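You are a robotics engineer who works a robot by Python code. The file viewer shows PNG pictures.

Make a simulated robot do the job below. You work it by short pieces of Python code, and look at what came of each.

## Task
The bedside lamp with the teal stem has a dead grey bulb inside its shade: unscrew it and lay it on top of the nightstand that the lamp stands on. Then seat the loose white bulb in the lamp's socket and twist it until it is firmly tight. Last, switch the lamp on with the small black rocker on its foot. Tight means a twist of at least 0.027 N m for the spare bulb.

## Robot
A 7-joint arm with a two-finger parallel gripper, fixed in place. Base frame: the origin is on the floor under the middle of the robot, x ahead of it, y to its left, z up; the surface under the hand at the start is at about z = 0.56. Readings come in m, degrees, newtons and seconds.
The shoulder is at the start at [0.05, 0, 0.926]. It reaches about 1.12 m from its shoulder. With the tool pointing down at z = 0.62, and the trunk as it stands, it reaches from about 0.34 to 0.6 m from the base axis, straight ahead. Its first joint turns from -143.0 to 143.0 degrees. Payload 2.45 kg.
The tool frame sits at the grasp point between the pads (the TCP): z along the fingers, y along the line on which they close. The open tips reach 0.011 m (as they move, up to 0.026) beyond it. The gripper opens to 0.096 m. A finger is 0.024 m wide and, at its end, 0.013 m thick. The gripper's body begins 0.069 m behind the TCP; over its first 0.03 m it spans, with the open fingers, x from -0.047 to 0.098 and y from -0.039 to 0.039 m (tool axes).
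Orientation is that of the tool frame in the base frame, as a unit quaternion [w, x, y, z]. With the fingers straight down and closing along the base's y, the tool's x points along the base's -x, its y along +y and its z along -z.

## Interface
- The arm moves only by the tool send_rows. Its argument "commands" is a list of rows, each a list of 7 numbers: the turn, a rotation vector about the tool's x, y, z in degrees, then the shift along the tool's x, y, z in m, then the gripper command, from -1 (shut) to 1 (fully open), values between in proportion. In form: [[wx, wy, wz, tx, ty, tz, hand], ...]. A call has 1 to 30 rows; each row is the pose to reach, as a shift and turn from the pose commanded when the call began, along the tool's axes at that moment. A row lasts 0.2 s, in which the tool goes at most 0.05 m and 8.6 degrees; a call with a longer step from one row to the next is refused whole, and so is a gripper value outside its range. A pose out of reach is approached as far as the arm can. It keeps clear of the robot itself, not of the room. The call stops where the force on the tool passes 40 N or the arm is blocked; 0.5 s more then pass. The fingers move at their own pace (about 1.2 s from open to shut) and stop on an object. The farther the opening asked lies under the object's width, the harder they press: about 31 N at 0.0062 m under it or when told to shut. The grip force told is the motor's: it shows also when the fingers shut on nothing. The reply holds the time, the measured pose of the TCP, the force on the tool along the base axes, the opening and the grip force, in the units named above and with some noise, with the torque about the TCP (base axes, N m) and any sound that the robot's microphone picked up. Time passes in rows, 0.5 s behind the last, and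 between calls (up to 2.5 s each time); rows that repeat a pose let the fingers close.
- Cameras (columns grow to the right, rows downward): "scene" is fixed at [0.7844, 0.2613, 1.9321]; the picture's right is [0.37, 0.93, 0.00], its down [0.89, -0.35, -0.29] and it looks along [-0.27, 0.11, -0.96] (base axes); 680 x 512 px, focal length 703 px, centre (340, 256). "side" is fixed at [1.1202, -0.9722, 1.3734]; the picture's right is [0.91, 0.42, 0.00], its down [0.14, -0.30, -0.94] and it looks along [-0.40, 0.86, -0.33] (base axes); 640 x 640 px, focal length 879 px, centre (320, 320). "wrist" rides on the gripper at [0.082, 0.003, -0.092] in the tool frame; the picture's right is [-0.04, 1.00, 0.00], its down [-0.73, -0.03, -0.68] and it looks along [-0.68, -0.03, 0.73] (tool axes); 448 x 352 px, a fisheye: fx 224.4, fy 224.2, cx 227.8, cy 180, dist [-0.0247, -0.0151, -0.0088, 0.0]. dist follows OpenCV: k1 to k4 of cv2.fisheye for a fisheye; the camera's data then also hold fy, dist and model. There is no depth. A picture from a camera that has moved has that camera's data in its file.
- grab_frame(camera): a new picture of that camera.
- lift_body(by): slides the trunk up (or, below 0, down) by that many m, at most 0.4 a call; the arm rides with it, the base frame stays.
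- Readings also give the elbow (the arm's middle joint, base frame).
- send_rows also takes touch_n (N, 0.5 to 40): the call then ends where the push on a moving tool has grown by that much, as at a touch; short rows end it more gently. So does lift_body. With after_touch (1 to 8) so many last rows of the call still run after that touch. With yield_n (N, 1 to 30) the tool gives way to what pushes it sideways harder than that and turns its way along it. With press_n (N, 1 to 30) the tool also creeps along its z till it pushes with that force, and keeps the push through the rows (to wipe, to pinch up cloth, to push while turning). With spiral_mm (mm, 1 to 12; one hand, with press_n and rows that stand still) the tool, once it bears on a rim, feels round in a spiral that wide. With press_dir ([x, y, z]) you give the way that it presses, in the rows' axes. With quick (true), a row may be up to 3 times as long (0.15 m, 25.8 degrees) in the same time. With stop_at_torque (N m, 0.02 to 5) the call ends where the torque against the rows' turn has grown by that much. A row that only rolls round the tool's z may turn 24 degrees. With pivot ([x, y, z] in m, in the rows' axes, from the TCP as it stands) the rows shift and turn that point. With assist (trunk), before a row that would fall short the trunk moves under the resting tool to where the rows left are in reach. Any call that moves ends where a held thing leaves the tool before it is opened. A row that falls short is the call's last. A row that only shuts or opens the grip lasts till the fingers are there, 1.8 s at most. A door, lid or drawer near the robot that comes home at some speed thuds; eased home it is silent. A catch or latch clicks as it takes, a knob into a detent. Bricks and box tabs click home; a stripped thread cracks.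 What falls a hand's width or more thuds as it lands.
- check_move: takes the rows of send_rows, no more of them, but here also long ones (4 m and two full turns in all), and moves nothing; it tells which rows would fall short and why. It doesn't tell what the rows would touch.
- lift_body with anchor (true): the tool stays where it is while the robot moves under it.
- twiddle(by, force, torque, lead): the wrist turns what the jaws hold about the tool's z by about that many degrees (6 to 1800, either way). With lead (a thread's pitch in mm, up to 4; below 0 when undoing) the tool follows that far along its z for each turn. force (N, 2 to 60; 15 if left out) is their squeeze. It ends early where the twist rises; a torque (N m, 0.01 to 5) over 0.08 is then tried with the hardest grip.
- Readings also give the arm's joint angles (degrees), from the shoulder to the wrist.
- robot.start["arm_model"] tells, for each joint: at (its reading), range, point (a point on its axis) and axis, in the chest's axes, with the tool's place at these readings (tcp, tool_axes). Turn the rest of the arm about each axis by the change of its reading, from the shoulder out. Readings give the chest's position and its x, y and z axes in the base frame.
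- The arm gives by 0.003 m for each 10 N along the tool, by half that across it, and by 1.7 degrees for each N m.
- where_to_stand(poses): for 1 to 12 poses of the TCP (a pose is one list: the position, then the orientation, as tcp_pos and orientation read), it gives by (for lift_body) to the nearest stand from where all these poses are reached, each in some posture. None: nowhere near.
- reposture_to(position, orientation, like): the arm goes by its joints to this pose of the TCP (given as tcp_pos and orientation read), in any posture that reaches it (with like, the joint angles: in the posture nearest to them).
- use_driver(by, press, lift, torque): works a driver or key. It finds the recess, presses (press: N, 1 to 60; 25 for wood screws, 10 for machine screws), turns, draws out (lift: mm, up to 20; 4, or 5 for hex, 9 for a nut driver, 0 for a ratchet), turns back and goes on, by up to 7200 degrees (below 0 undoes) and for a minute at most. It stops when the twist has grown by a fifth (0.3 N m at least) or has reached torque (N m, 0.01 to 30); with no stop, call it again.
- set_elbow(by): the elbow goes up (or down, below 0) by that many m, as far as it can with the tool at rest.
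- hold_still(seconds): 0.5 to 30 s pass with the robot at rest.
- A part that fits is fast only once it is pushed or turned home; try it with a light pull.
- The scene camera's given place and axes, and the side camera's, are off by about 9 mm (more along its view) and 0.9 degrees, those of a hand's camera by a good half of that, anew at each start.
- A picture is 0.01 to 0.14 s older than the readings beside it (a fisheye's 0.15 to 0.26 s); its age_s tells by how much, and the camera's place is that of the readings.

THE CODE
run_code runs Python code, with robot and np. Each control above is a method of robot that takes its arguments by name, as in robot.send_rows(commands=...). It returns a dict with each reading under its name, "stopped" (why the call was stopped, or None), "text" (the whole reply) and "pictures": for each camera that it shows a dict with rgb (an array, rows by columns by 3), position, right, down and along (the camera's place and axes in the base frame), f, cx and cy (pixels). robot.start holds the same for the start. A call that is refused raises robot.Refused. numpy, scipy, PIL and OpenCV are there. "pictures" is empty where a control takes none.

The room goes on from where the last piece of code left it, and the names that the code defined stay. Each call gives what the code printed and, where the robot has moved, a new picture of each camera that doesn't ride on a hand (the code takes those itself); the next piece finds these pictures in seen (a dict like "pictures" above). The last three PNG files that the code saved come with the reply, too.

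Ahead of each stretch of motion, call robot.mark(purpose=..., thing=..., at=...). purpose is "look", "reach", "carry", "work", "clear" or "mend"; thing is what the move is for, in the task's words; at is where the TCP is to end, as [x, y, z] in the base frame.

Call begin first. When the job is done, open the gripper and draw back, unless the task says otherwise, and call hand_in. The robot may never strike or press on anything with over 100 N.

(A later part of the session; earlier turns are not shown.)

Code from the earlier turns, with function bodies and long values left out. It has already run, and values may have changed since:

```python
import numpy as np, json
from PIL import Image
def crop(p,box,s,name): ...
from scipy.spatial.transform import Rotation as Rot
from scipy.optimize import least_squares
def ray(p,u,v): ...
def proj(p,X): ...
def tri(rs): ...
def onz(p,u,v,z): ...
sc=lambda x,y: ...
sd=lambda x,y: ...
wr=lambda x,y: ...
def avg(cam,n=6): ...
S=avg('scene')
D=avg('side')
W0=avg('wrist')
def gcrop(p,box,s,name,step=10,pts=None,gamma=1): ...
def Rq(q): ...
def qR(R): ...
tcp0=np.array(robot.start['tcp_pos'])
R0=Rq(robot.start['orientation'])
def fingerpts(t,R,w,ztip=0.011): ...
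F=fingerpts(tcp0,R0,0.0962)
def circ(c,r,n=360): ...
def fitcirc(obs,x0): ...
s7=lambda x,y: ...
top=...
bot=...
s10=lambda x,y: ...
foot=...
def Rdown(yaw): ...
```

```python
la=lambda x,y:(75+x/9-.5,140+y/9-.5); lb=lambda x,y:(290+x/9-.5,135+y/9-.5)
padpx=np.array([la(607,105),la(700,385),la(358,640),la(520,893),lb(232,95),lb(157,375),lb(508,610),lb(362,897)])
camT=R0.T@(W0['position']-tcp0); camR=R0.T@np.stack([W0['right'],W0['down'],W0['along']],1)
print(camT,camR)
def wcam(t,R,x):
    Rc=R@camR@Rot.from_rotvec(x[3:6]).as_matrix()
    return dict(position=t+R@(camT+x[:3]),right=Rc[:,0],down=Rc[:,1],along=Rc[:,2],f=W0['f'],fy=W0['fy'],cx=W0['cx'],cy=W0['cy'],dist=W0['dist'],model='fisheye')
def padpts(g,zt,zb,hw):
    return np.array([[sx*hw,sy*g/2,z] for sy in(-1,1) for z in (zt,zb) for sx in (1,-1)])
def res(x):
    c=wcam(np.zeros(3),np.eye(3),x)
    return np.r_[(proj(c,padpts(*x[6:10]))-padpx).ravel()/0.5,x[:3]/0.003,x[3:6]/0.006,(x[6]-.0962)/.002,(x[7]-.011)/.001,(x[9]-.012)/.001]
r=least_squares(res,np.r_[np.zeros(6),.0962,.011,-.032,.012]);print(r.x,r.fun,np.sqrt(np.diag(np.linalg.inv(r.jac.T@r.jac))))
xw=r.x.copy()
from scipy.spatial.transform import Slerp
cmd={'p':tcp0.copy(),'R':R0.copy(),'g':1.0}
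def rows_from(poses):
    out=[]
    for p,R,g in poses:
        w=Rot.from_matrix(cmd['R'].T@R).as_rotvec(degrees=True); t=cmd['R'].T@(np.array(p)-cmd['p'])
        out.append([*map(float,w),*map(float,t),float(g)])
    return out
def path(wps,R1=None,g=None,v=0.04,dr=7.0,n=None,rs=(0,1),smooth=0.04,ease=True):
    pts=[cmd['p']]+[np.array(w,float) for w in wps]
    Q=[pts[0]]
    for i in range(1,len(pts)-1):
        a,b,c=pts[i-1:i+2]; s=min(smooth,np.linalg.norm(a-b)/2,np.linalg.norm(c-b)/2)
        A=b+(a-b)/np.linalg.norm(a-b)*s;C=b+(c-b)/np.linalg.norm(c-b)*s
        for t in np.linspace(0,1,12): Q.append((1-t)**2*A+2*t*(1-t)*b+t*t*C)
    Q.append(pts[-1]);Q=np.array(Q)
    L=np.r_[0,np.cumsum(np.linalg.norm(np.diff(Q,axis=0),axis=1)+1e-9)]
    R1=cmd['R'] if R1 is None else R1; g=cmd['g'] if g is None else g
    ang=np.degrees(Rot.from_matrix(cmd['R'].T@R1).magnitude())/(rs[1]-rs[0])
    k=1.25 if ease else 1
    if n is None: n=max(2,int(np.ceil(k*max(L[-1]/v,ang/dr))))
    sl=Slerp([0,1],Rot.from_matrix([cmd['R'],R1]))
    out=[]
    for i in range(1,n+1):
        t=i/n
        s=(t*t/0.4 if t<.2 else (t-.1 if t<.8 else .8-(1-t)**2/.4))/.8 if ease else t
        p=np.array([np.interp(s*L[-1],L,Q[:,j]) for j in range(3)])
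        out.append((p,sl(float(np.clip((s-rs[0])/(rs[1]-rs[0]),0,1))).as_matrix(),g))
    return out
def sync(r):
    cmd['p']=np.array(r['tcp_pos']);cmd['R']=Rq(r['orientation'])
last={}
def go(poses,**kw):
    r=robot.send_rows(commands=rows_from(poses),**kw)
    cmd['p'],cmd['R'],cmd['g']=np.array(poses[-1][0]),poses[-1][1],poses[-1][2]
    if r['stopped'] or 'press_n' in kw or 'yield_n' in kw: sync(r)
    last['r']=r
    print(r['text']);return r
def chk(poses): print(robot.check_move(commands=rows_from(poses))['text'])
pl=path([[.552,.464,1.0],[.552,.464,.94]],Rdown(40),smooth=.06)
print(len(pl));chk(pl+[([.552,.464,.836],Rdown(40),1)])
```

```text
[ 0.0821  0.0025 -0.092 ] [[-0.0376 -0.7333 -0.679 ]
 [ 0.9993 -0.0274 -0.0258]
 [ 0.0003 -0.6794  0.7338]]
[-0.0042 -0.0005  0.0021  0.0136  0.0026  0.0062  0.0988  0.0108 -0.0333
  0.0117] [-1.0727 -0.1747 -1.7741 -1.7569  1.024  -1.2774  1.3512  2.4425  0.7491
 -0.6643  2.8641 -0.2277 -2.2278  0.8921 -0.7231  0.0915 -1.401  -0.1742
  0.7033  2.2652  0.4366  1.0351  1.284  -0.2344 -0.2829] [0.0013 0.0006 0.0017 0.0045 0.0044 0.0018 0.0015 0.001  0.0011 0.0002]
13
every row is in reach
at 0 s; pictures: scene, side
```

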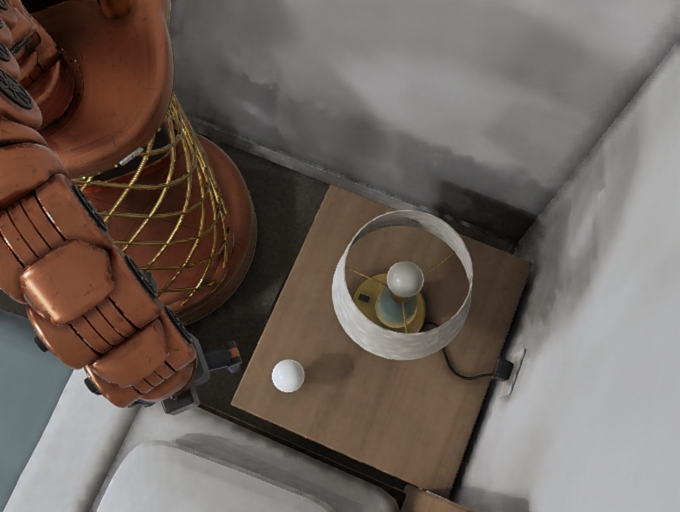

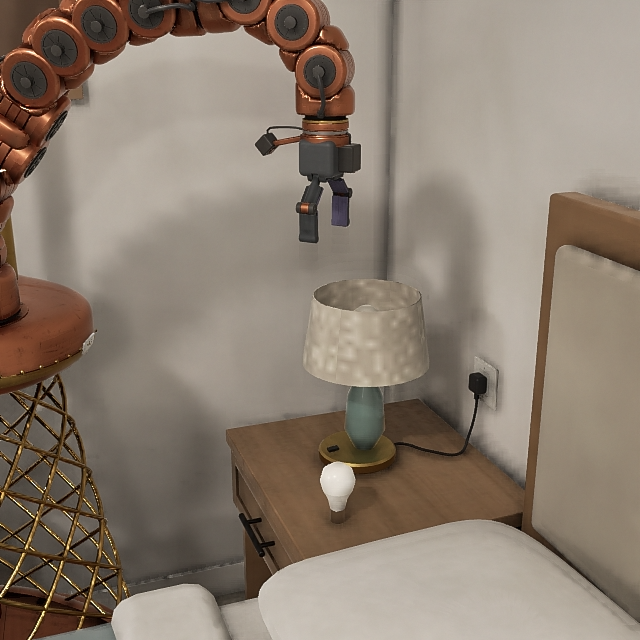

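```python
robot.mark(purpose='reach',thing='dead grey bulb',at=[.552,.464,.836])
r=go(pl)
def snap(n=4):
    p=avg('wrist',n)
    Rc=np.stack([p['right'],p['down'],p['along']],1)
    R=Rot.from_matrix(Rc@camR.T).as_matrix(); p['R']=R; p['t']=p['position']-R@camT
    return p
W0['R']=R0;W0['t']=tcp0
W1=snap();print(W1['t'])
def cam(Wi,x=None):
    c=wcam(Wi['t'],Wi['R'],xw if x is None else x);c['rgb']=Wi['rgb'];return c
gcrop(W1,(0,0,448,352),2.5,'a.png',step=20,pts=proj(cam(W1),[[.552,.464,.836],[.599,.228,.638]]))
gcrop(W1,(150,0,310,160),6,'b.png',step=10)
D1=avg('side');S1=avg('scene')
gcrop(D1,(290,160,440,330),6,'c.png',pts=proj(D1,fingerpts(W1['t'],W1['R'],.0988)))
```

```text
time_s: 3.1
tcp_pos: [0.5499, 0.4651, 0.9396]
orientation: [0.001, -0.344, 0.939, 0.0]
wrist_force: [0.1, 0.4, 0.1]
ft_torque: [-0.01, 0.01, -0.05]
width: 0.0962
grasp_force: 0.1
joint angles: [-42.6, 20.8, -0.2, 8.3, 0.2, 28.1, 2.7]
elbow: [0.3869, 0.3131, 1.2639]
joints allow a turn about the tool's z of: [180.0, -180.0]
trunk travel left (down, up): [-0.586, 0.054]
chest position: [-0.0005, 0.0009, 1.0104]
chest axes: [[1.0, 0.0, 0.0], [0.0, 1.0, -0.0002], [0.0, 0.0002, 1.0]]
[0.5503 0.4644 0.9396]
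at 3 s; pictures: scene, side, a.png, b.png, c.png
```

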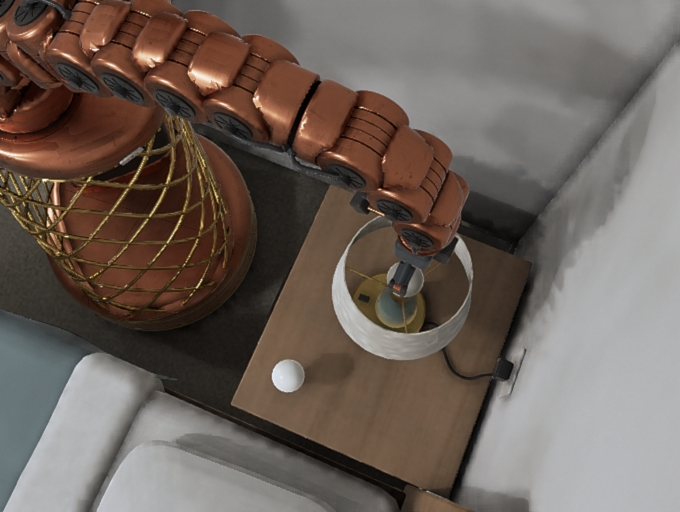

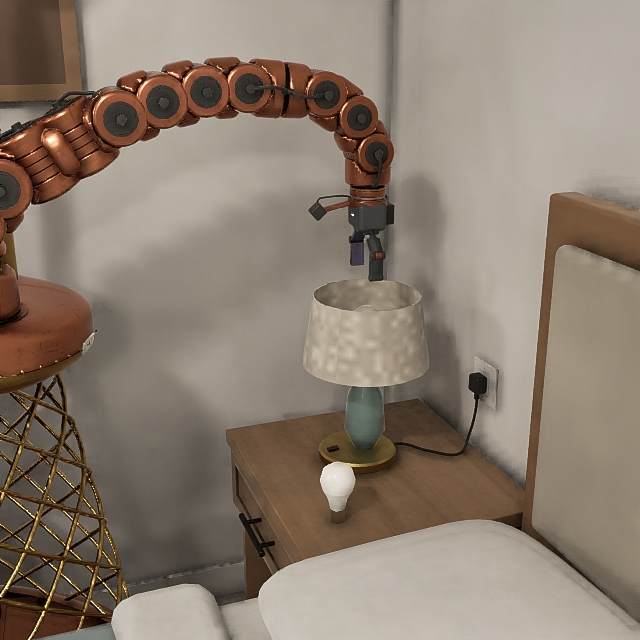

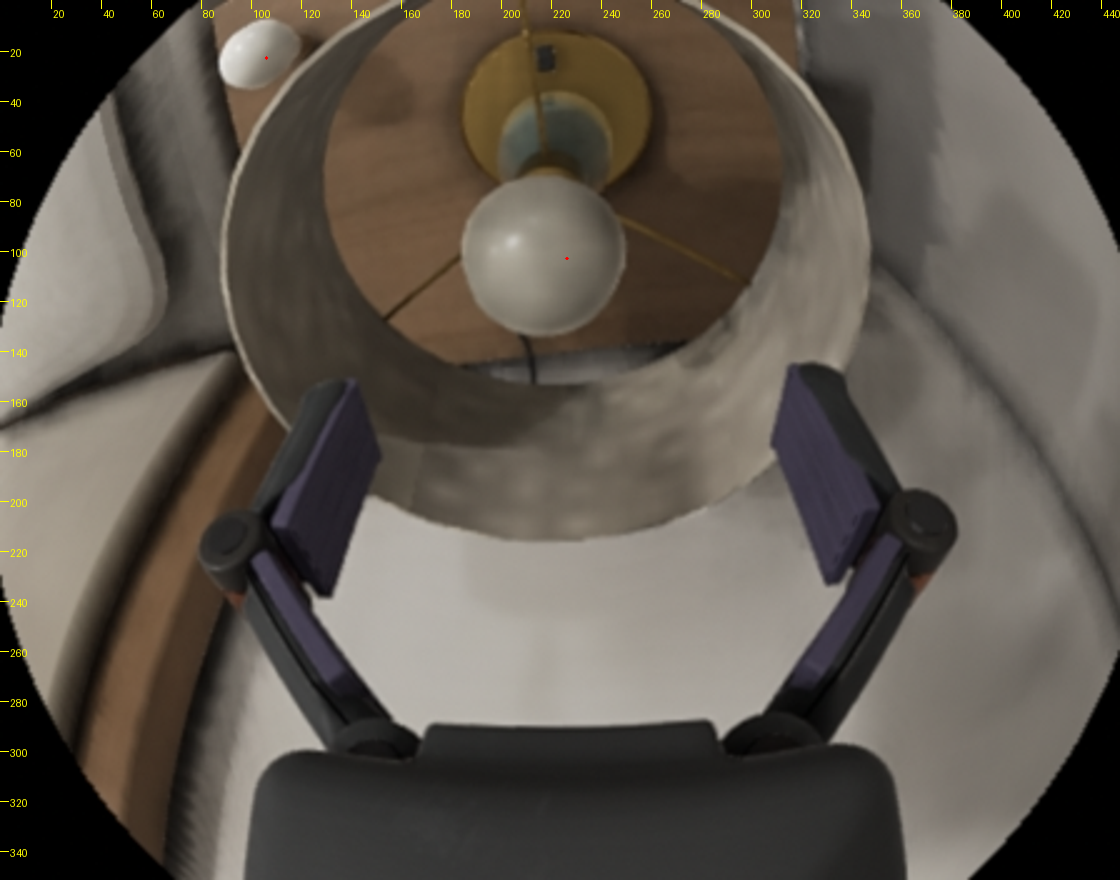

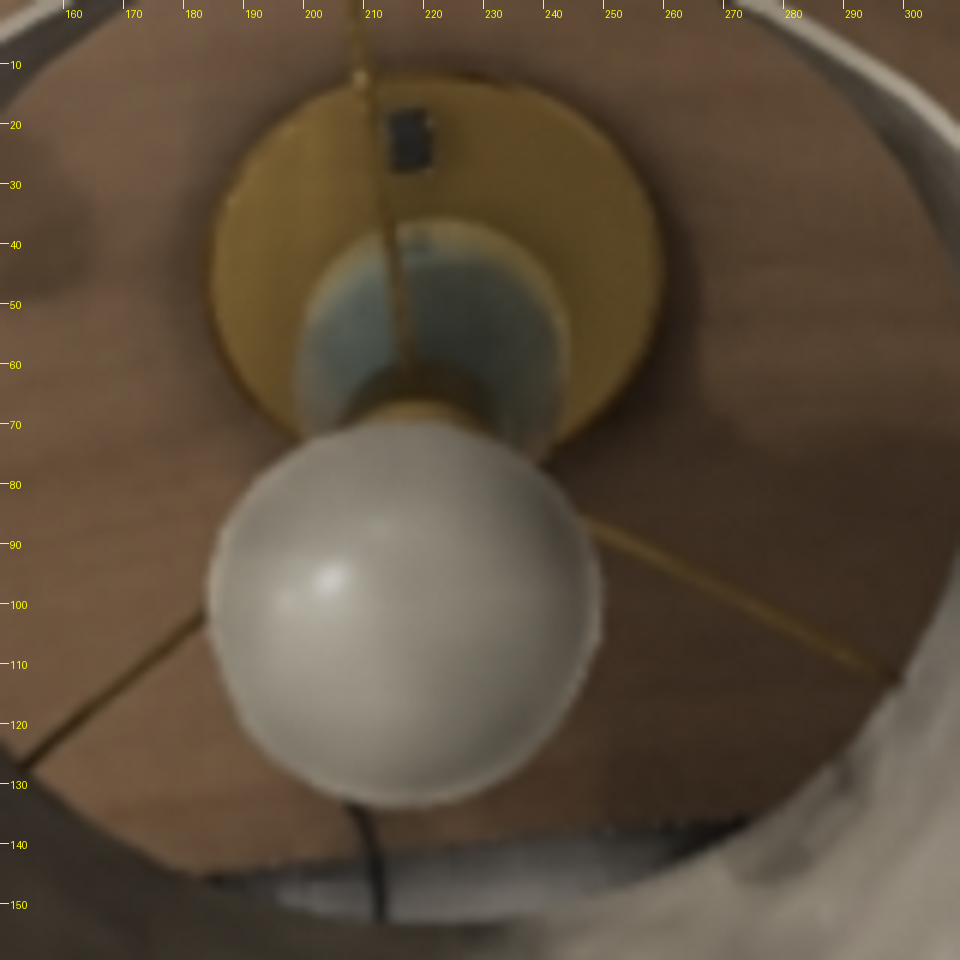

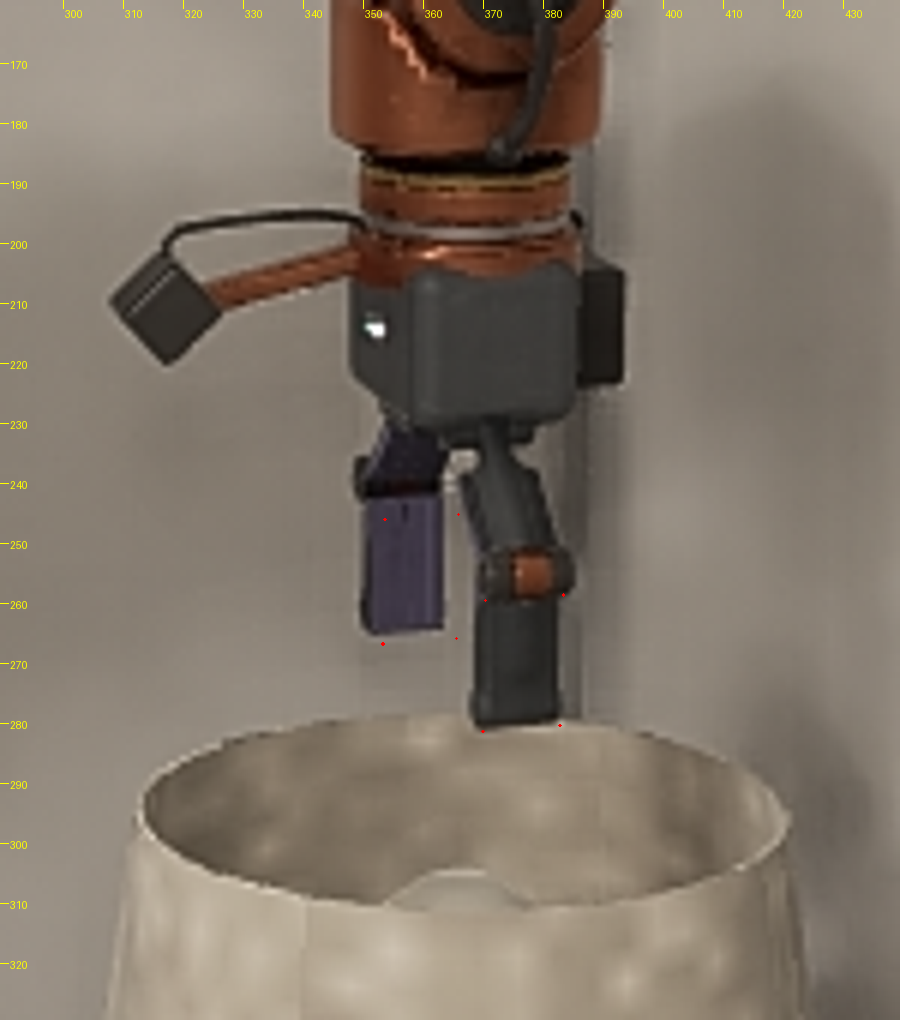

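```python
for i in range(3): print(robot.grab_frame(camera='wrist')['pictures']['wrist']['position'])
print(W0['position'],W0['right'],W1['position'],W1['right'],W1['down'])
from scipy.ndimage import map_coordinates, gaussian_filter
def edges(p,pts,nrm,w=3.0,sig=0.6):
    img=gaussian_filter(np.asarray(p['rgb'],float),(sig,sig,0))
    s=np.arange(-w,w+.01,.1);out=[];st=[]
    for q,n in zip(pts,nrm):
        xy=q+np.outer(s,n)
        v=np.stack([map_coordinates(img[...,c],[xy[:,1],xy[:,0]],order=3,mode='nearest',prefilter=False) for c in range(3)],1)
        g=np.linalg.norm(np.gradient(v,axis=0),axis=1);i=np.argmax(g[1:-1])+1
        out.append(xy[i]);st.append(g[i]*10)
    return np.array(out),np.array(st)
def sil(c,X,rad,n=72):
    d=X-c['position'];L=np.linalg.norm(d);d/=L;a=np.arcsin(rad/L)
    e1=np.cross(c['down'],d);e1/=np.linalg.norm(e1);e2=np.cross(d,e1)
    t=np.linspace(0,2*np.pi,n,endpoint=False)
    return proj(c,c['position']+np.cos(a)*d+np.sin(a)*(np.outer(np.cos(t),e1)+np.outer(np.sin(t),e2)))
def normals(C):
    T=np.roll(C,-1,0)-np.roll(C,1,0);T/=np.linalg.norm(T,axis=1)[:,None];return np.stack([T[:,1],-T[:,0]],1)
def fitball(c,uv,dist,rad=.03,sel=None,w=4):
    o,d=ray(c,*uv);X=o+d*dist
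    for it in range(3):
        C=sil(c,X,rad);E,st=edges(c,C,normals(C),w=w if it==0 else 2)
        if sel is not None:E=E[sel]
        Ds=np.array([ray(c,*e)[1] for e in E])
        def f(X):
            v=X-o;L=np.linalg.norm(v);return (np.arccos(Ds@v/L)-np.arcsin(rad/L))*c['f']
        r=least_squares(f,X,loss='soft_l1',f_scale=.3);X=r.x
    return X,proj(c,X)[0],np.linalg.norm(X-o),np.median(np.abs(r.fun)),E
B={}
for nm,c,uv,d in [('gW1',cam(W1),(216.8,101),.205),('wW1',cam(W1),(103.5,21.5),.45),('wW0',cam(W0),(268,39),.56),('gS',S,(405,278.6),1.14),('wS',S,(287.8,375.2),1.3),('wD',D,(337.2,479),1.5)]:
    B[nm]=fitball(c,uv,d,w=2.5);print(nm,B[nm][:4])
gcrop(W1,(150,0,310,160),6,'b.png',pts=B['gW1'][4])
```

```text
[0.486  0.4134 1.0317]
[0.486  0.4134 1.0317]
[0.486  0.4134 1.0317]
[0.5396 0.1257 1.1875] [ 0.0396  0.9992 -0.0003] [0.486  0.4134 1.0317] [-0.6151  0.7884  0.0004] [0.5792 0.4516 0.6787]
gW1 (array([0.5555, 0.4558, 0.8375]), array([216.8103, 101.3039]), np.float64(0.2070336020024209), np.float64(0.2955898983059144))
wW1 (array([0.5945, 0.2288, 0.6551]), array([103.2814,  21.5946]), np.float64(0.4314596352883094), np.float64(0.5575178031441546))
wW0 (array([0.5971, 0.2213, 0.6332]), array([268.039 ,  39.0368]), np.float64(0.5629858270195951), np.float64(0.0983336804900275))
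gS (array([0.5523, 0.4673, 0.8228]), array([404.8255, 278.7855]), np.float64(1.1518716924374552), np.float64(0.255985710059216))
wS (array([0.6012, 0.231 , 0.6303]), array([287.885 , 375.3518]), np.float64(1.3149795002088063), np.float64(0.10979888396488342))
wD (array([0.5883, 0.2453, 0.6266]), array([337.2141, 478.7791]), np.float64(1.5241076520460348), np.float64(0.3550477905678142))
at 3 s; pictures: b.png
```

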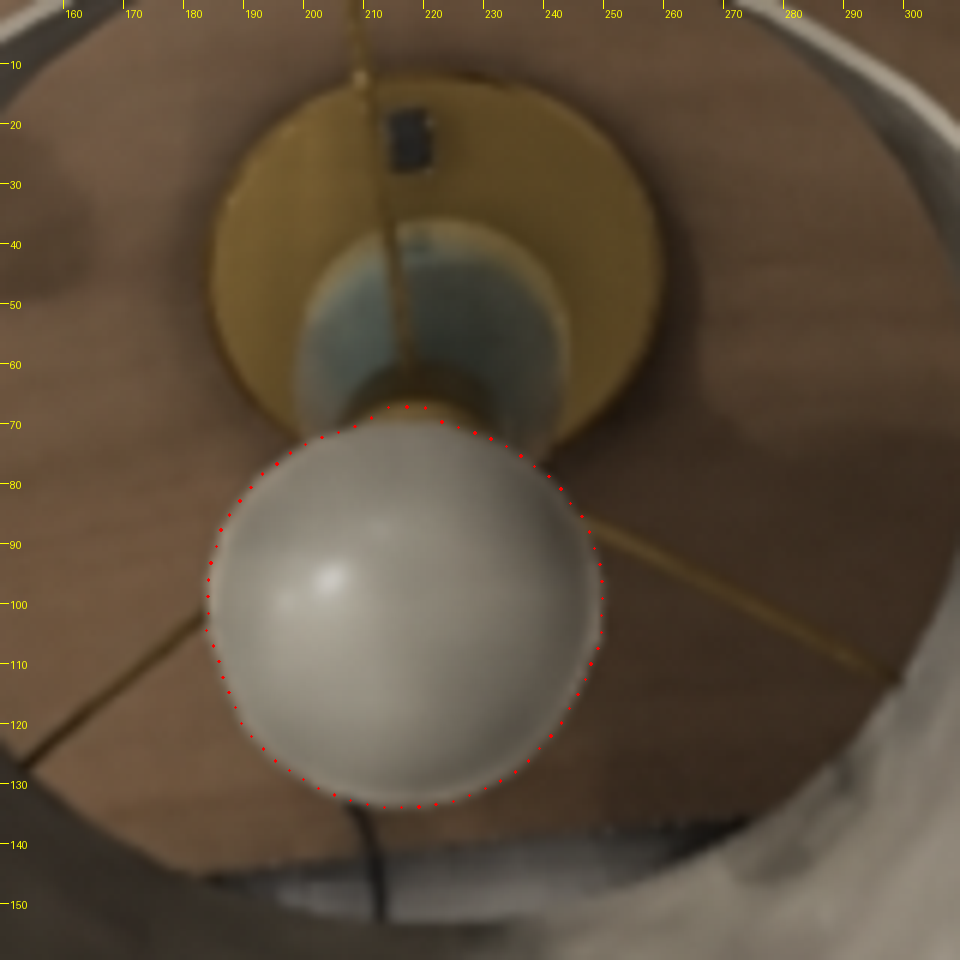

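```python
def fcam(p,x):
    Rc=np.stack([p['right'],p['down'],p['along']],1)@Rot.from_rotvec(x[3:6]).as_matrix()
    c=dict(p);c.update(position=p['position']+x[:3],right=Rc[:,0],down=Rc[:,1],along=Rc[:,2]);return c
w45=lambda x,y:(200+x/4.5-.5,y/4.5-.5)
w6=lambda x,y:(150+x/6-.5,y/6-.5)
d6=lambda x,y:(290+x/6-.5,160+y/6-.5)
d10=lambda x,y:(280+x/10-.5,170+y/10-.5)
names=['grey','white','rock','cA','cB','cC']
X0=dict(grey=[.555,.456,.837],white=[.598,.222,.637],rock=[.505,.416,.584],cA=[.25,.45,.558],cB=[.6,.1,.558],cC=[.557,.769,.558])
Ws={'W0':W0,'W1':W1}
obs=[('grey','W1',B['gW1'][1],.4),('grey','S',B['gS'][1],.4),('grey','W0',w45(916,249),1.),('grey','D',(366.0,320.5),1.),
('white','W1',B['wW1'][1],1.),('white','W0',B['wW0'][1],.3),('white','S',B['wS'][1],.3),('white','D',B['wD'][1],.5),
('rock','W1',w6(411,141),.5),('rock','W0',w45(601,70),.5),('rock','S',sc(504,448),.5),('rock','D',s10(280,285),.6),
('cA','S',sc(387,54),.8),('cA','D',sd(22,594),.8),('cC','S',sc(1090,322),.8),('cC','D',sd(694,486),1.),('cB','S',(230,404.3),.6),('cB','W0',w45(73,161),.7)]
known=[('D',tcp0+R0@np.array([.012,.0494,.011]),d10(515,548)),('D',tcp0+R0@np.array([-.012,.0494,.011]),d10(668,567)),
('D',W1['t']+W1['R']@np.array([.012,.0494,.011]),d6(372,635)),('D',W1['t']+W1['R']@np.array([-.012,.0494,.011]),d6(445,628))]
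balls=[('grey','W1',B['gW1'][2])]
def unpack(x):
    C={k:wcam(v['t'],v['R'],x[:6]) for k,v in Ws.items()};C['S']=fcam(S,x[10:16]);C['D']=fcam(D,x[16:22])
    return C,{n:x[22+3*i:25+3*i] for i,n in enumerate(names)}
def resb(x):
    C,X=unpack(x);o=[]
    for n,c,uv,s in obs:o+=list((proj(C[c],X[n])[0]-uv)/s)
    for c,Xk,uv in known:o+=list((proj(C[c],Xk)[0]-uv)/.7)
    for n,c,d in balls:o.append((np.linalg.norm(X[n]-C[c]['position'])/d-1)/.015)
    c=wcam(np.zeros(3),np.eye(3),x)
    return np.r_[o,(proj(c,padpts(*x[6:10]))-padpx).ravel()/0.8,x[:3]/0.003,x[3:6]/0.006,(x[6]-.0962)/.002,(x[7]-.011)/.001,(x[9]-.012)/.001,x[10:13]/.006,x[13:16]/.01,x[16:19]/.006,x[19:22]/.01]
def bundle():
    global xb,xw
    r=least_squares(resb,np.r_[xw[:10],np.zeros(12),np.ravel([X0[n] for n in names])],x_scale=.005,loss='soft_l1');xb=r.x;xw=xb[:10]
    sg=np.sqrt(np.diag(np.linalg.inv(r.jac.T@r.jac)))
    print(xb[:10],xb[10:16],xb[16:22])
    for i,n in enumerate(names):print(n,xb[22+3*i:25+3*i],sg[22+3*i:25+3*i])
    print(np.round(r.fun,1))
bundle()
```

```text
[-0.0031 -0.0003  0.0024  0.0054  0.0013  0.0064  0.0994  0.0108 -0.0333
  0.0118] [-0.001  -0.0012  0.0024 -0.0029 -0.0053  0.0113] [-0.0012 -0.0016  0.0013 -0.0022  0.0027  0.0047]
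grey [0.5557 0.4559 0.8383] [0.0009 0.001  0.0017]
white [0.6002 0.2202 0.6388] [0.0017 0.0015 0.0021]
rock [0.5076 0.4105 0.5865] [0.0014 0.0016 0.0023]
cA [0.2516 0.4423 0.5599] [0.0023 0.0027 0.0038]
cB [0.5966 0.0935 0.5463] [0.0025 0.0024 0.0124]
cC [0.5622 0.7574 0.5577] [0.0025 0.0037 0.0039]
[-0.  -0.   0.1 -0.2 -0.8 -0.   0.4 -0.1 -0.6 -0.4  0.5  0.2 -0.1 -0.
 -0.1  0.2  0.2  0.1 -0.2 -0.2 -0.   0.2  0.  -0.1 -0.1 -0.1  0.2  0.
  0.2  0.3 -0.5 -0.   0.  -0.  -0.1  0.  -0.1  0.1 -0.3 -0.4  0.2 -0.
  0.3  0.3 -0.2 -1.  -0.1 -1.2 -1.1  0.7 -0.6  1.1  1.4  0.8 -0.5  2.
 -0.2 -1.5  0.8 -0.7  0.1 -1.  -0.1  0.8  0.9  0.2  1.1  1.6 -0.2 -0.2
 -0.2 -0.2  0.4 -0.3 -0.5  1.1 -0.2 -0.3  0.2 -0.2  0.3  0.5]
at 3 s; pictures: none, as the robot has not moved
```

```python
def exact():
    w=snap(1);cmd['p']=w['t'].copy();cmd['R']=w['R'].copy();return w
exact()
G=np.array([.5557,.4559,.839])
gw=lambda w:2*w/.0962-1
r=go(path([[G[0],G[1],.90],G],Rdown(40),g=gw(.076),v=.025,smooth=.02),)
W2=snap();print(W2['t'],W2['R'])
B['gW2']=fitball(cam(W2),proj(cam(W2),G)[0],np.linalg.norm(G-W2['position'])-.003,w=5,sel=np.r_[0:46,62:72])
print(B['gW2'][:4],W2['R'].T@(B['gW2'][0]-W2['t']))
gcrop(W2,(90,40,370,300),4,'a.png',step=20,pts=B['gW2'][4])
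```

```text
time_s: 4.8
tcp_pos: [0.5564, 0.4563, 0.8391]
orientation: [0.0, -0.344, 0.939, 0.0]
wrist_force: [0.5, -0.6, 0.4]
ft_torque: [-0.01, -0.03, 0.0]
width: 0.0761
grasp_force: 0.2
joint angles: [-41.5, 22.8, -0.4, 10.3, 0.3, 23.5, 1.9]
elbow: [0.4045, 0.3201, 1.2064]
joints allow a turn about the tool's z of: [180.0, -180.0]
trunk travel left (down, up): [-0.586, 0.054]
chest position: [-0.0004, 0.001, 1.0104]
chest axes: [[1.0, 0.0, 0.0], [0.0, 1.0, -0.0002], [0.0, 0.0002, 1.0]]
[0.5574 0.4558 0.8379] [[-0.7652 -0.6438 -0.001 ]
 [-0.6438  0.7652  0.0001]
 [ 0.0007  0.0007 -1.    ]]
(array([0.5572, 0.4566, 0.8364]), array([230.1865, 174.2876]), np.float64(0.1208661988609742), np.float64(0.7421584292810438)) [-0.0003  0.0007  0.0015]
at 5 s; pictures: scene, side, a.png
```

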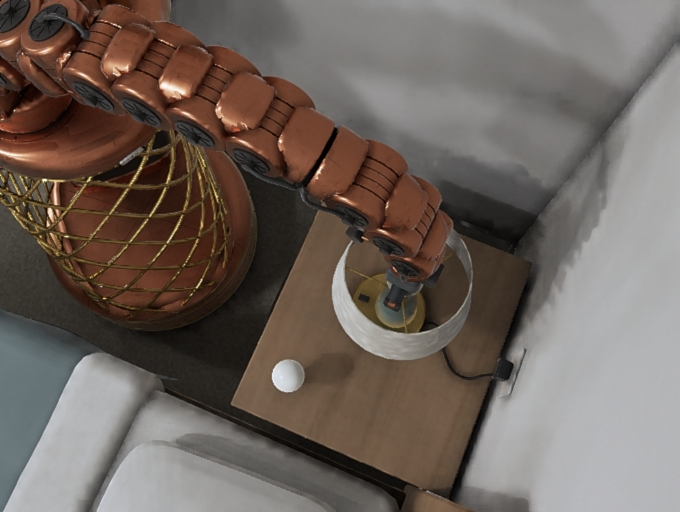

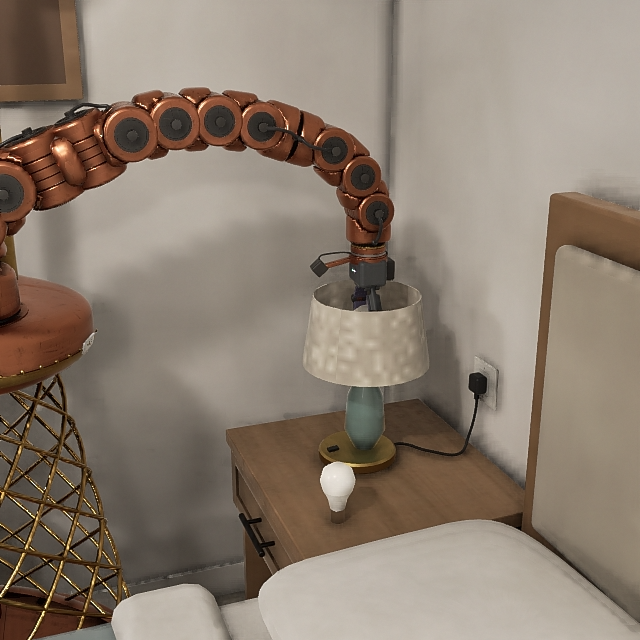

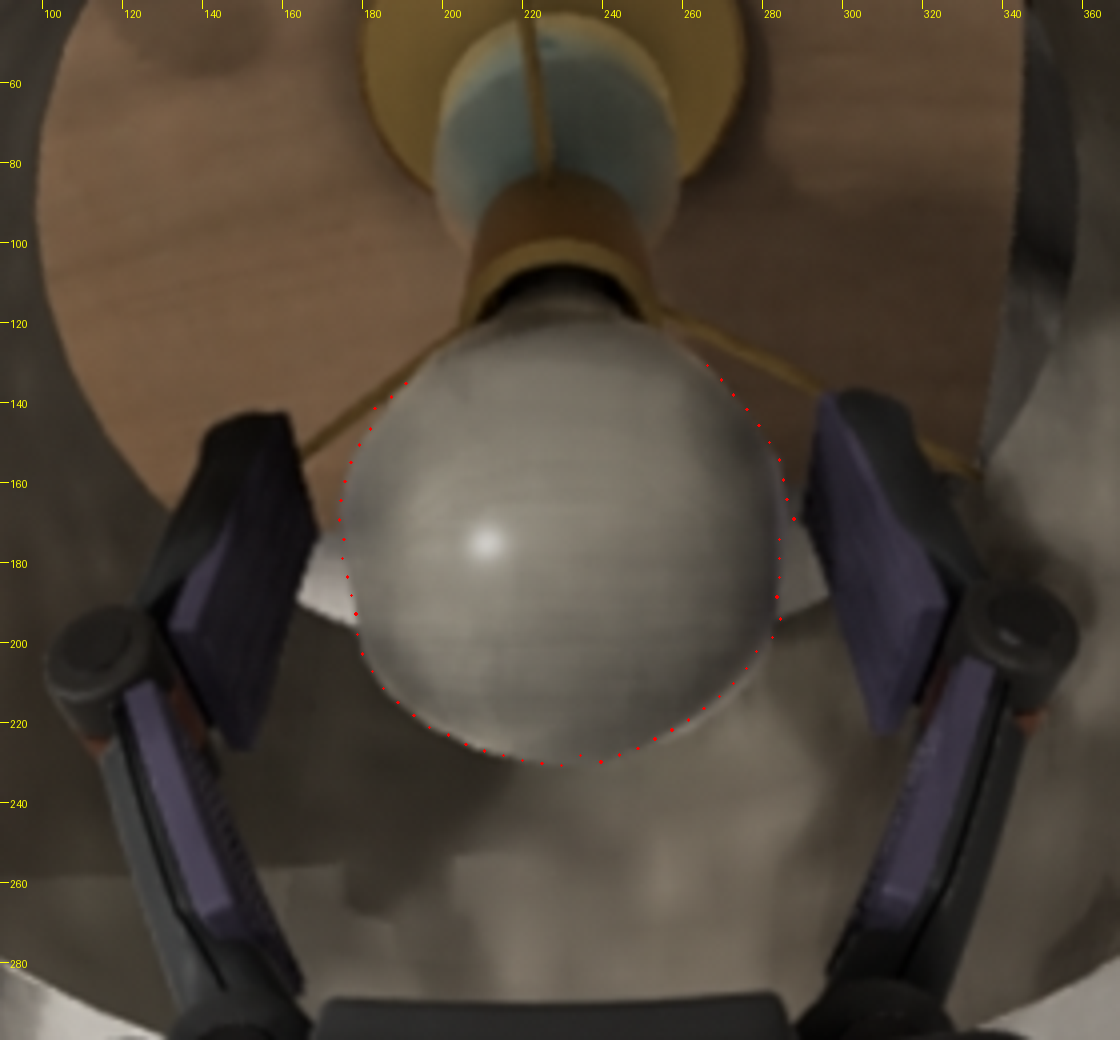

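```python
robot.mark(purpose='work',thing='dead grey bulb',at=[.5565,.456,.848])
r=robot.twiddle(by=-1440,force=15,lead=-3.6)
print(r['text'])
W3=snap();print(W3['t'],W3['R'])
gcrop(W3,(0,0,448,352),2.5,'a.png',step=20)
```

```text
time_s: 26.1
tcp_pos: [0.5554, 0.4542, 0.8499]
orientation: [0.001, 0.985, 0.174, -0.002]
wrist_force: [-0.1, 0.1, -0.7]
ft_torque: [-0.02, -0.02, 0.02]
width: 0.0588
grasp_force: 30.1
joint angles: [-4.7, 26.0, -25.0, 2.5, 9.4, 29.3, -146.2]
elbow: [0.4217, 0.2746, 1.166]
trunk travel left (down, up): [-0.586, 0.054]
chest position: [-0.0004, 0.001, 1.0103]
chest axes: [[1.0, 0.0, 0.0], [0.0, 1.0, -0.0003], [0.0, 0.0003, 1.0]]
fingers rolled: -520.0
strokes: 4
stopped: it has come off its thread and is still held
[0.5544 0.4533 0.8501] [[ 0.9408  0.3389 -0.0038]
 [ 0.3389 -0.9408 -0.0028]
 [-0.0045  0.0014 -1.    ]]
at 26 s; pictures: scene, side, a.png
```

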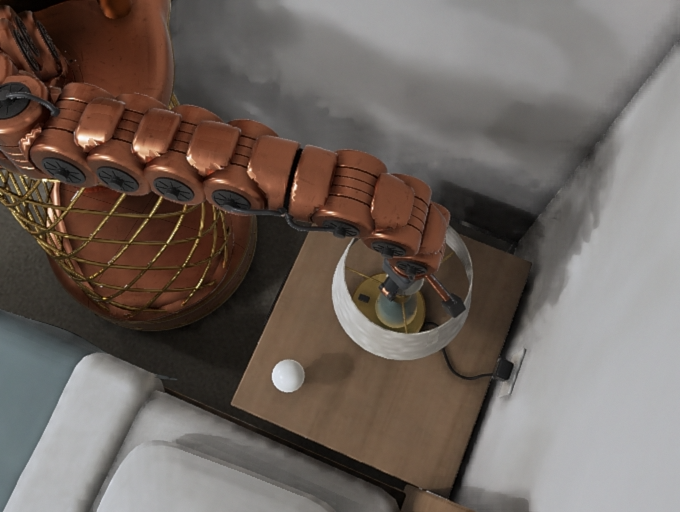

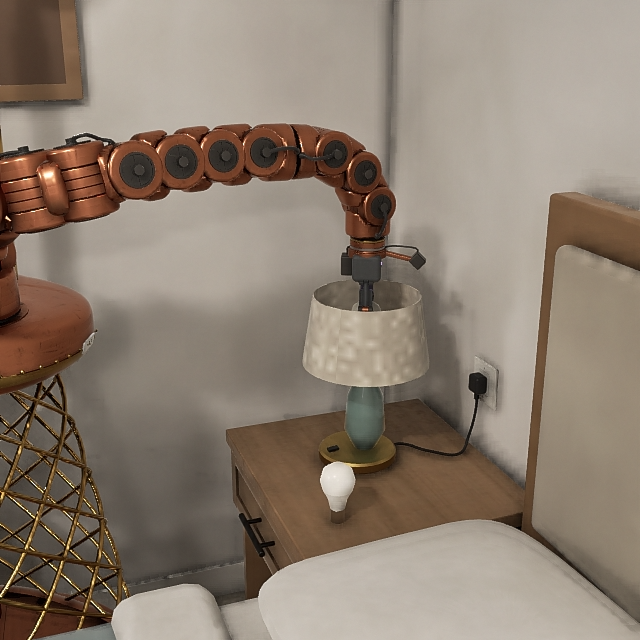

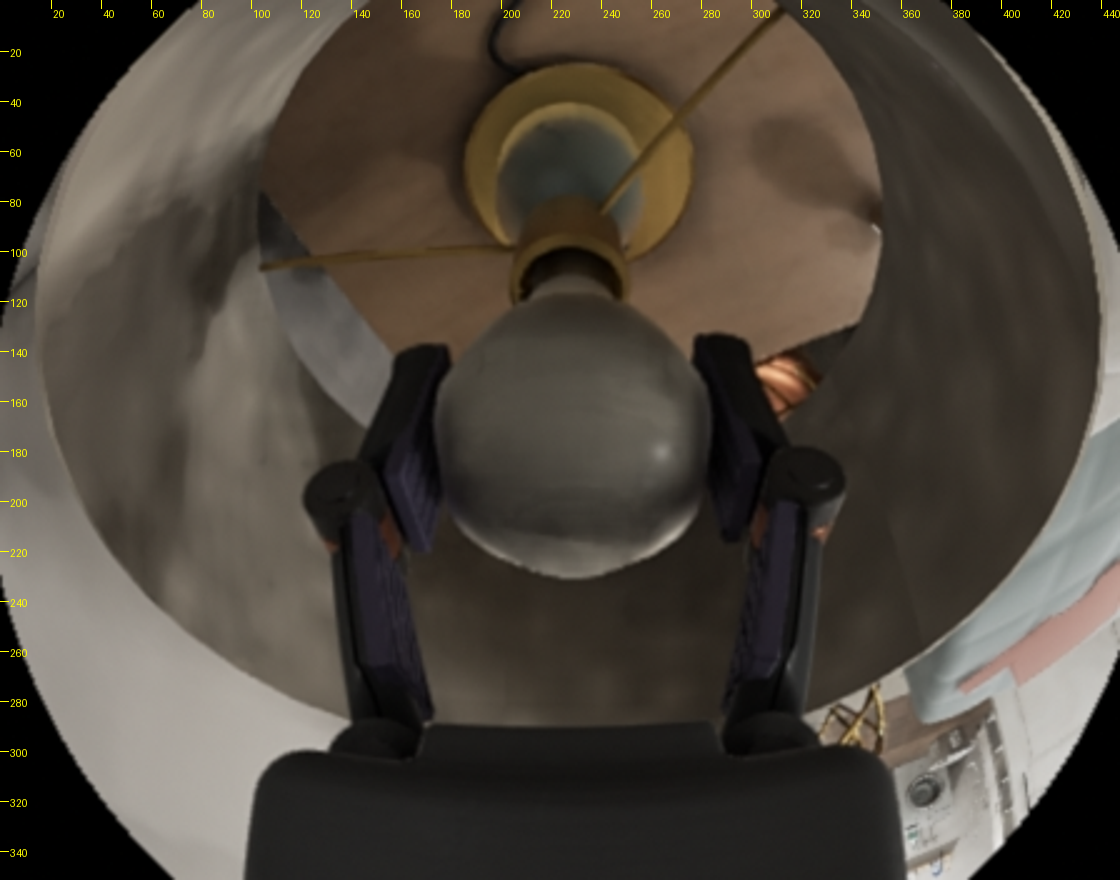

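```python
D3=avg('side');S3=avg('scene')
def pair(ps,box,s,name):
    ims=[Image.fromarray(np.clip(p['rgb'],0,255).astype(np.uint8)).crop(box) for p in ps]
    w,h=int(ims[0].width*s),int(ims[0].height*s);o=Image.new('RGB',(w*len(ims),h))
    for i,im in enumerate(ims):o.paste(im.resize((w,h),Image.BICUBIC),(i*w,0))
    o.save(name)
pair([D,D3],(295,230,440,480),4,'a.png');pair([S,S3],(325,200,485,370),4,'b.png')
B['gW3']=fitball(cam(W3),(229,174),.121,w=5,sel=np.r_[6:31,40:46,62:68])
print(B['gW3'][:4],W3['R'].T@(B['gW3'][0]-W3['t']))
cmd['p']=(np.array(r['tcp_pos'])+W3['t'])/2;cmd['R']=Rot.from_matrix([Rq(r['orientation']),W3['R']]).mean().as_matrix();cmd['g']=-1
PL=np.array([.685,.295])
for yaw in (180,170,40):
    pl=path([[cmd['p'][0],cmd['p'][1],1.02],[*PL,1.02],[*PL,.66]],Rdown(yaw),rs=(.1,.9),smooth=.05,dr=8.4)
    print(yaw,len(pl));chk(pl[:30])
```

```text
(array([0.5543, 0.4534, 0.849 ]), array([228.6539, 174.5971]), np.float64(0.12043069295283008), np.float64(0.8158865277763766)) [-0.0001 -0.0001  0.0011]
180 22
every row is in reach
170 22
every row is in reach
40 30
every row is in reach
at 26 s; pictures: scene, side, a.png, b.png
```

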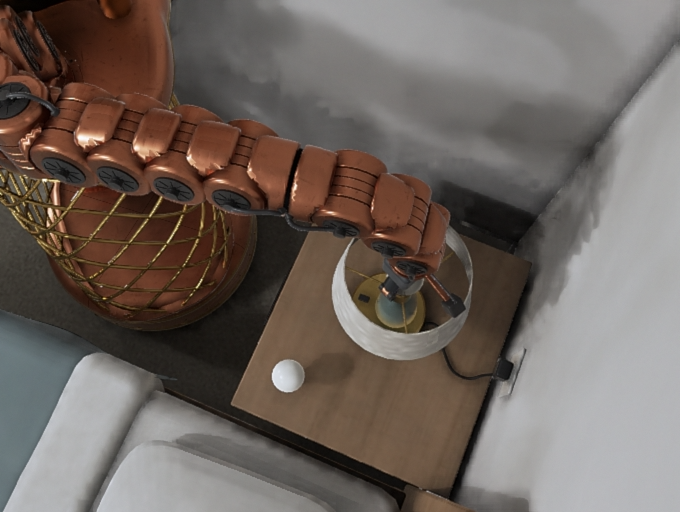

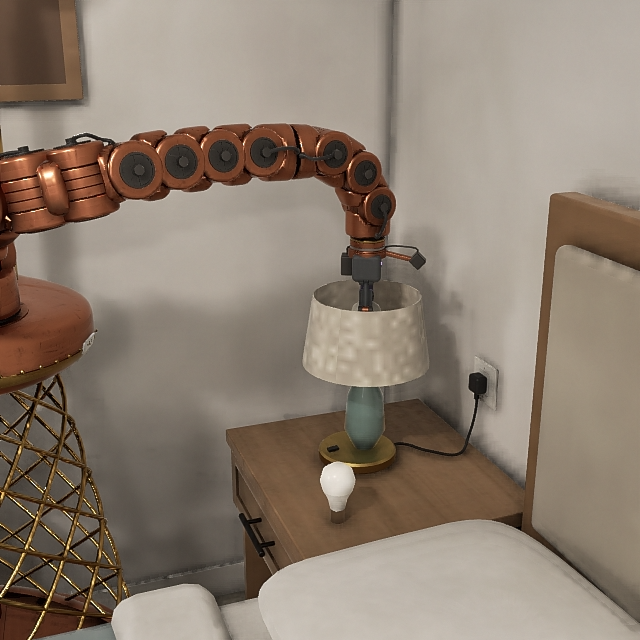

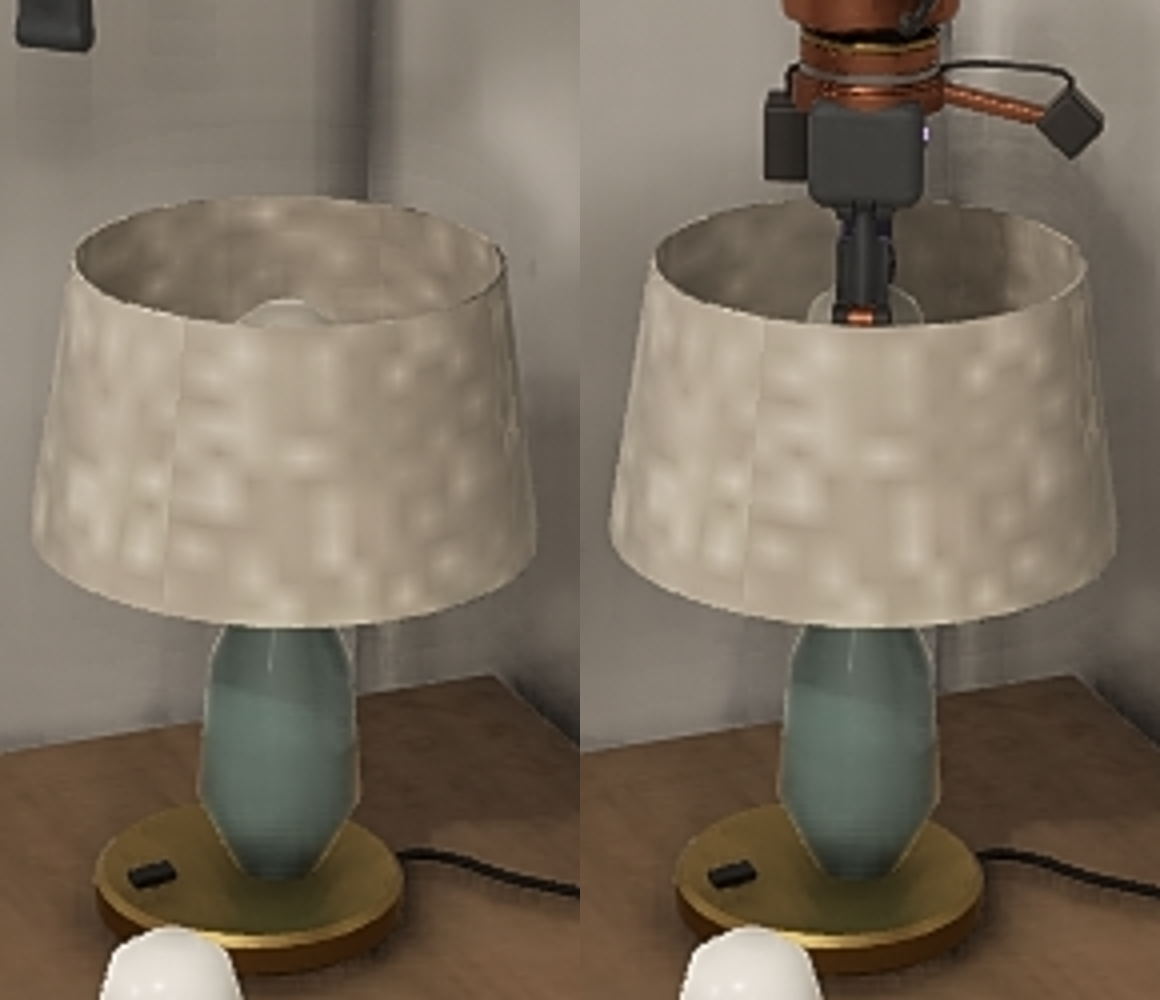

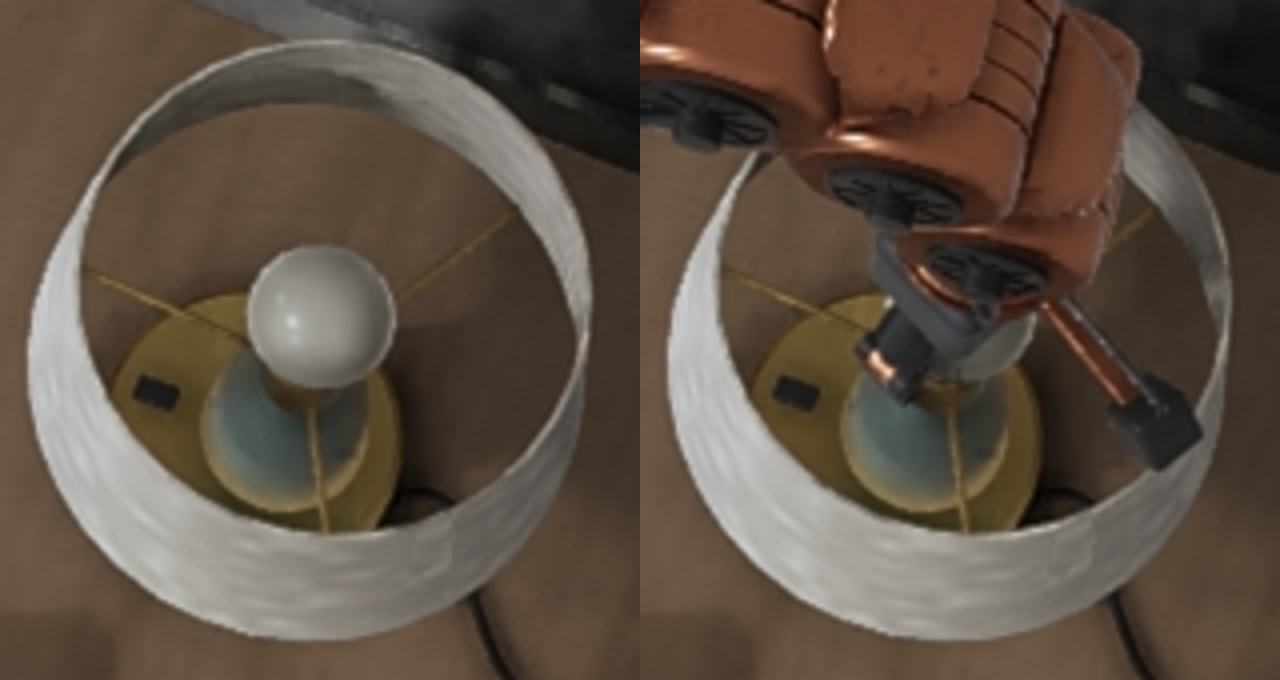

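```python
SOCK0=cmd['p'].copy()
robot.mark(purpose='carry',thing='dead grey bulb',at=[*PL,.639])
pl=path([[cmd['p'][0],cmd['p'][1],1.02],[*PL,1.02],[*PL,.655]],Rdown(175),rs=(.1,.8),smooth=.05,v=.035)
print(len(pl))
r=go(pl)
W4=snap();print(W4['t'],W4['R'])
D4=avg('side');S4=avg('scene')
gcrop(W4,(0,0,448,352),2.5,'a.png',step=20)
C,X=unpack(xb)
gcrop(D4,(310,410,450,540),7,'b.png',pts=proj(C['D'],[W4['t']+W4['R']@np.array([0,0,z]) for z in np.arange(0,.1,.01)]))
gcrop(S4,(330,220,480,350),7,'c.png')
```

```text
26
time_s: 31.6
tcp_pos: [0.6861, 0.297, 0.6536]
orientation: [0.001, 0.999, -0.04, 0.001]
wrist_force: [0.2, -0.6, -0.6]
ft_torque: [-0.02, -0.02, 0.06]
width: 0.0588
grasp_force: 30.4
joint angles: [-9.9, 32.4, -10.3, 3.6, -2.9, 23.0, -144.0]
elbow: [0.5155, 0.1929, 1.0248]
joints allow a turn about the tool's z of: [330.0, -30.0]
trunk travel left (down, up): [-0.586, 0.054]
chest position: [-0.0002, 0.0009, 1.0103]
chest axes: [[1.0, 0.0, -0.0002], [0.0, 1.0, -0.0002], [0.0002, 0.0002, 1.0]]
[0.6861 0.2966 0.6525] [[ 0.9966 -0.0829  0.002 ]
 [-0.0829 -0.9965 -0.0042]
 [ 0.0023  0.004  -1.    ]]
at 32 s; pictures: scene, side, a.png, b.png, c.png
```

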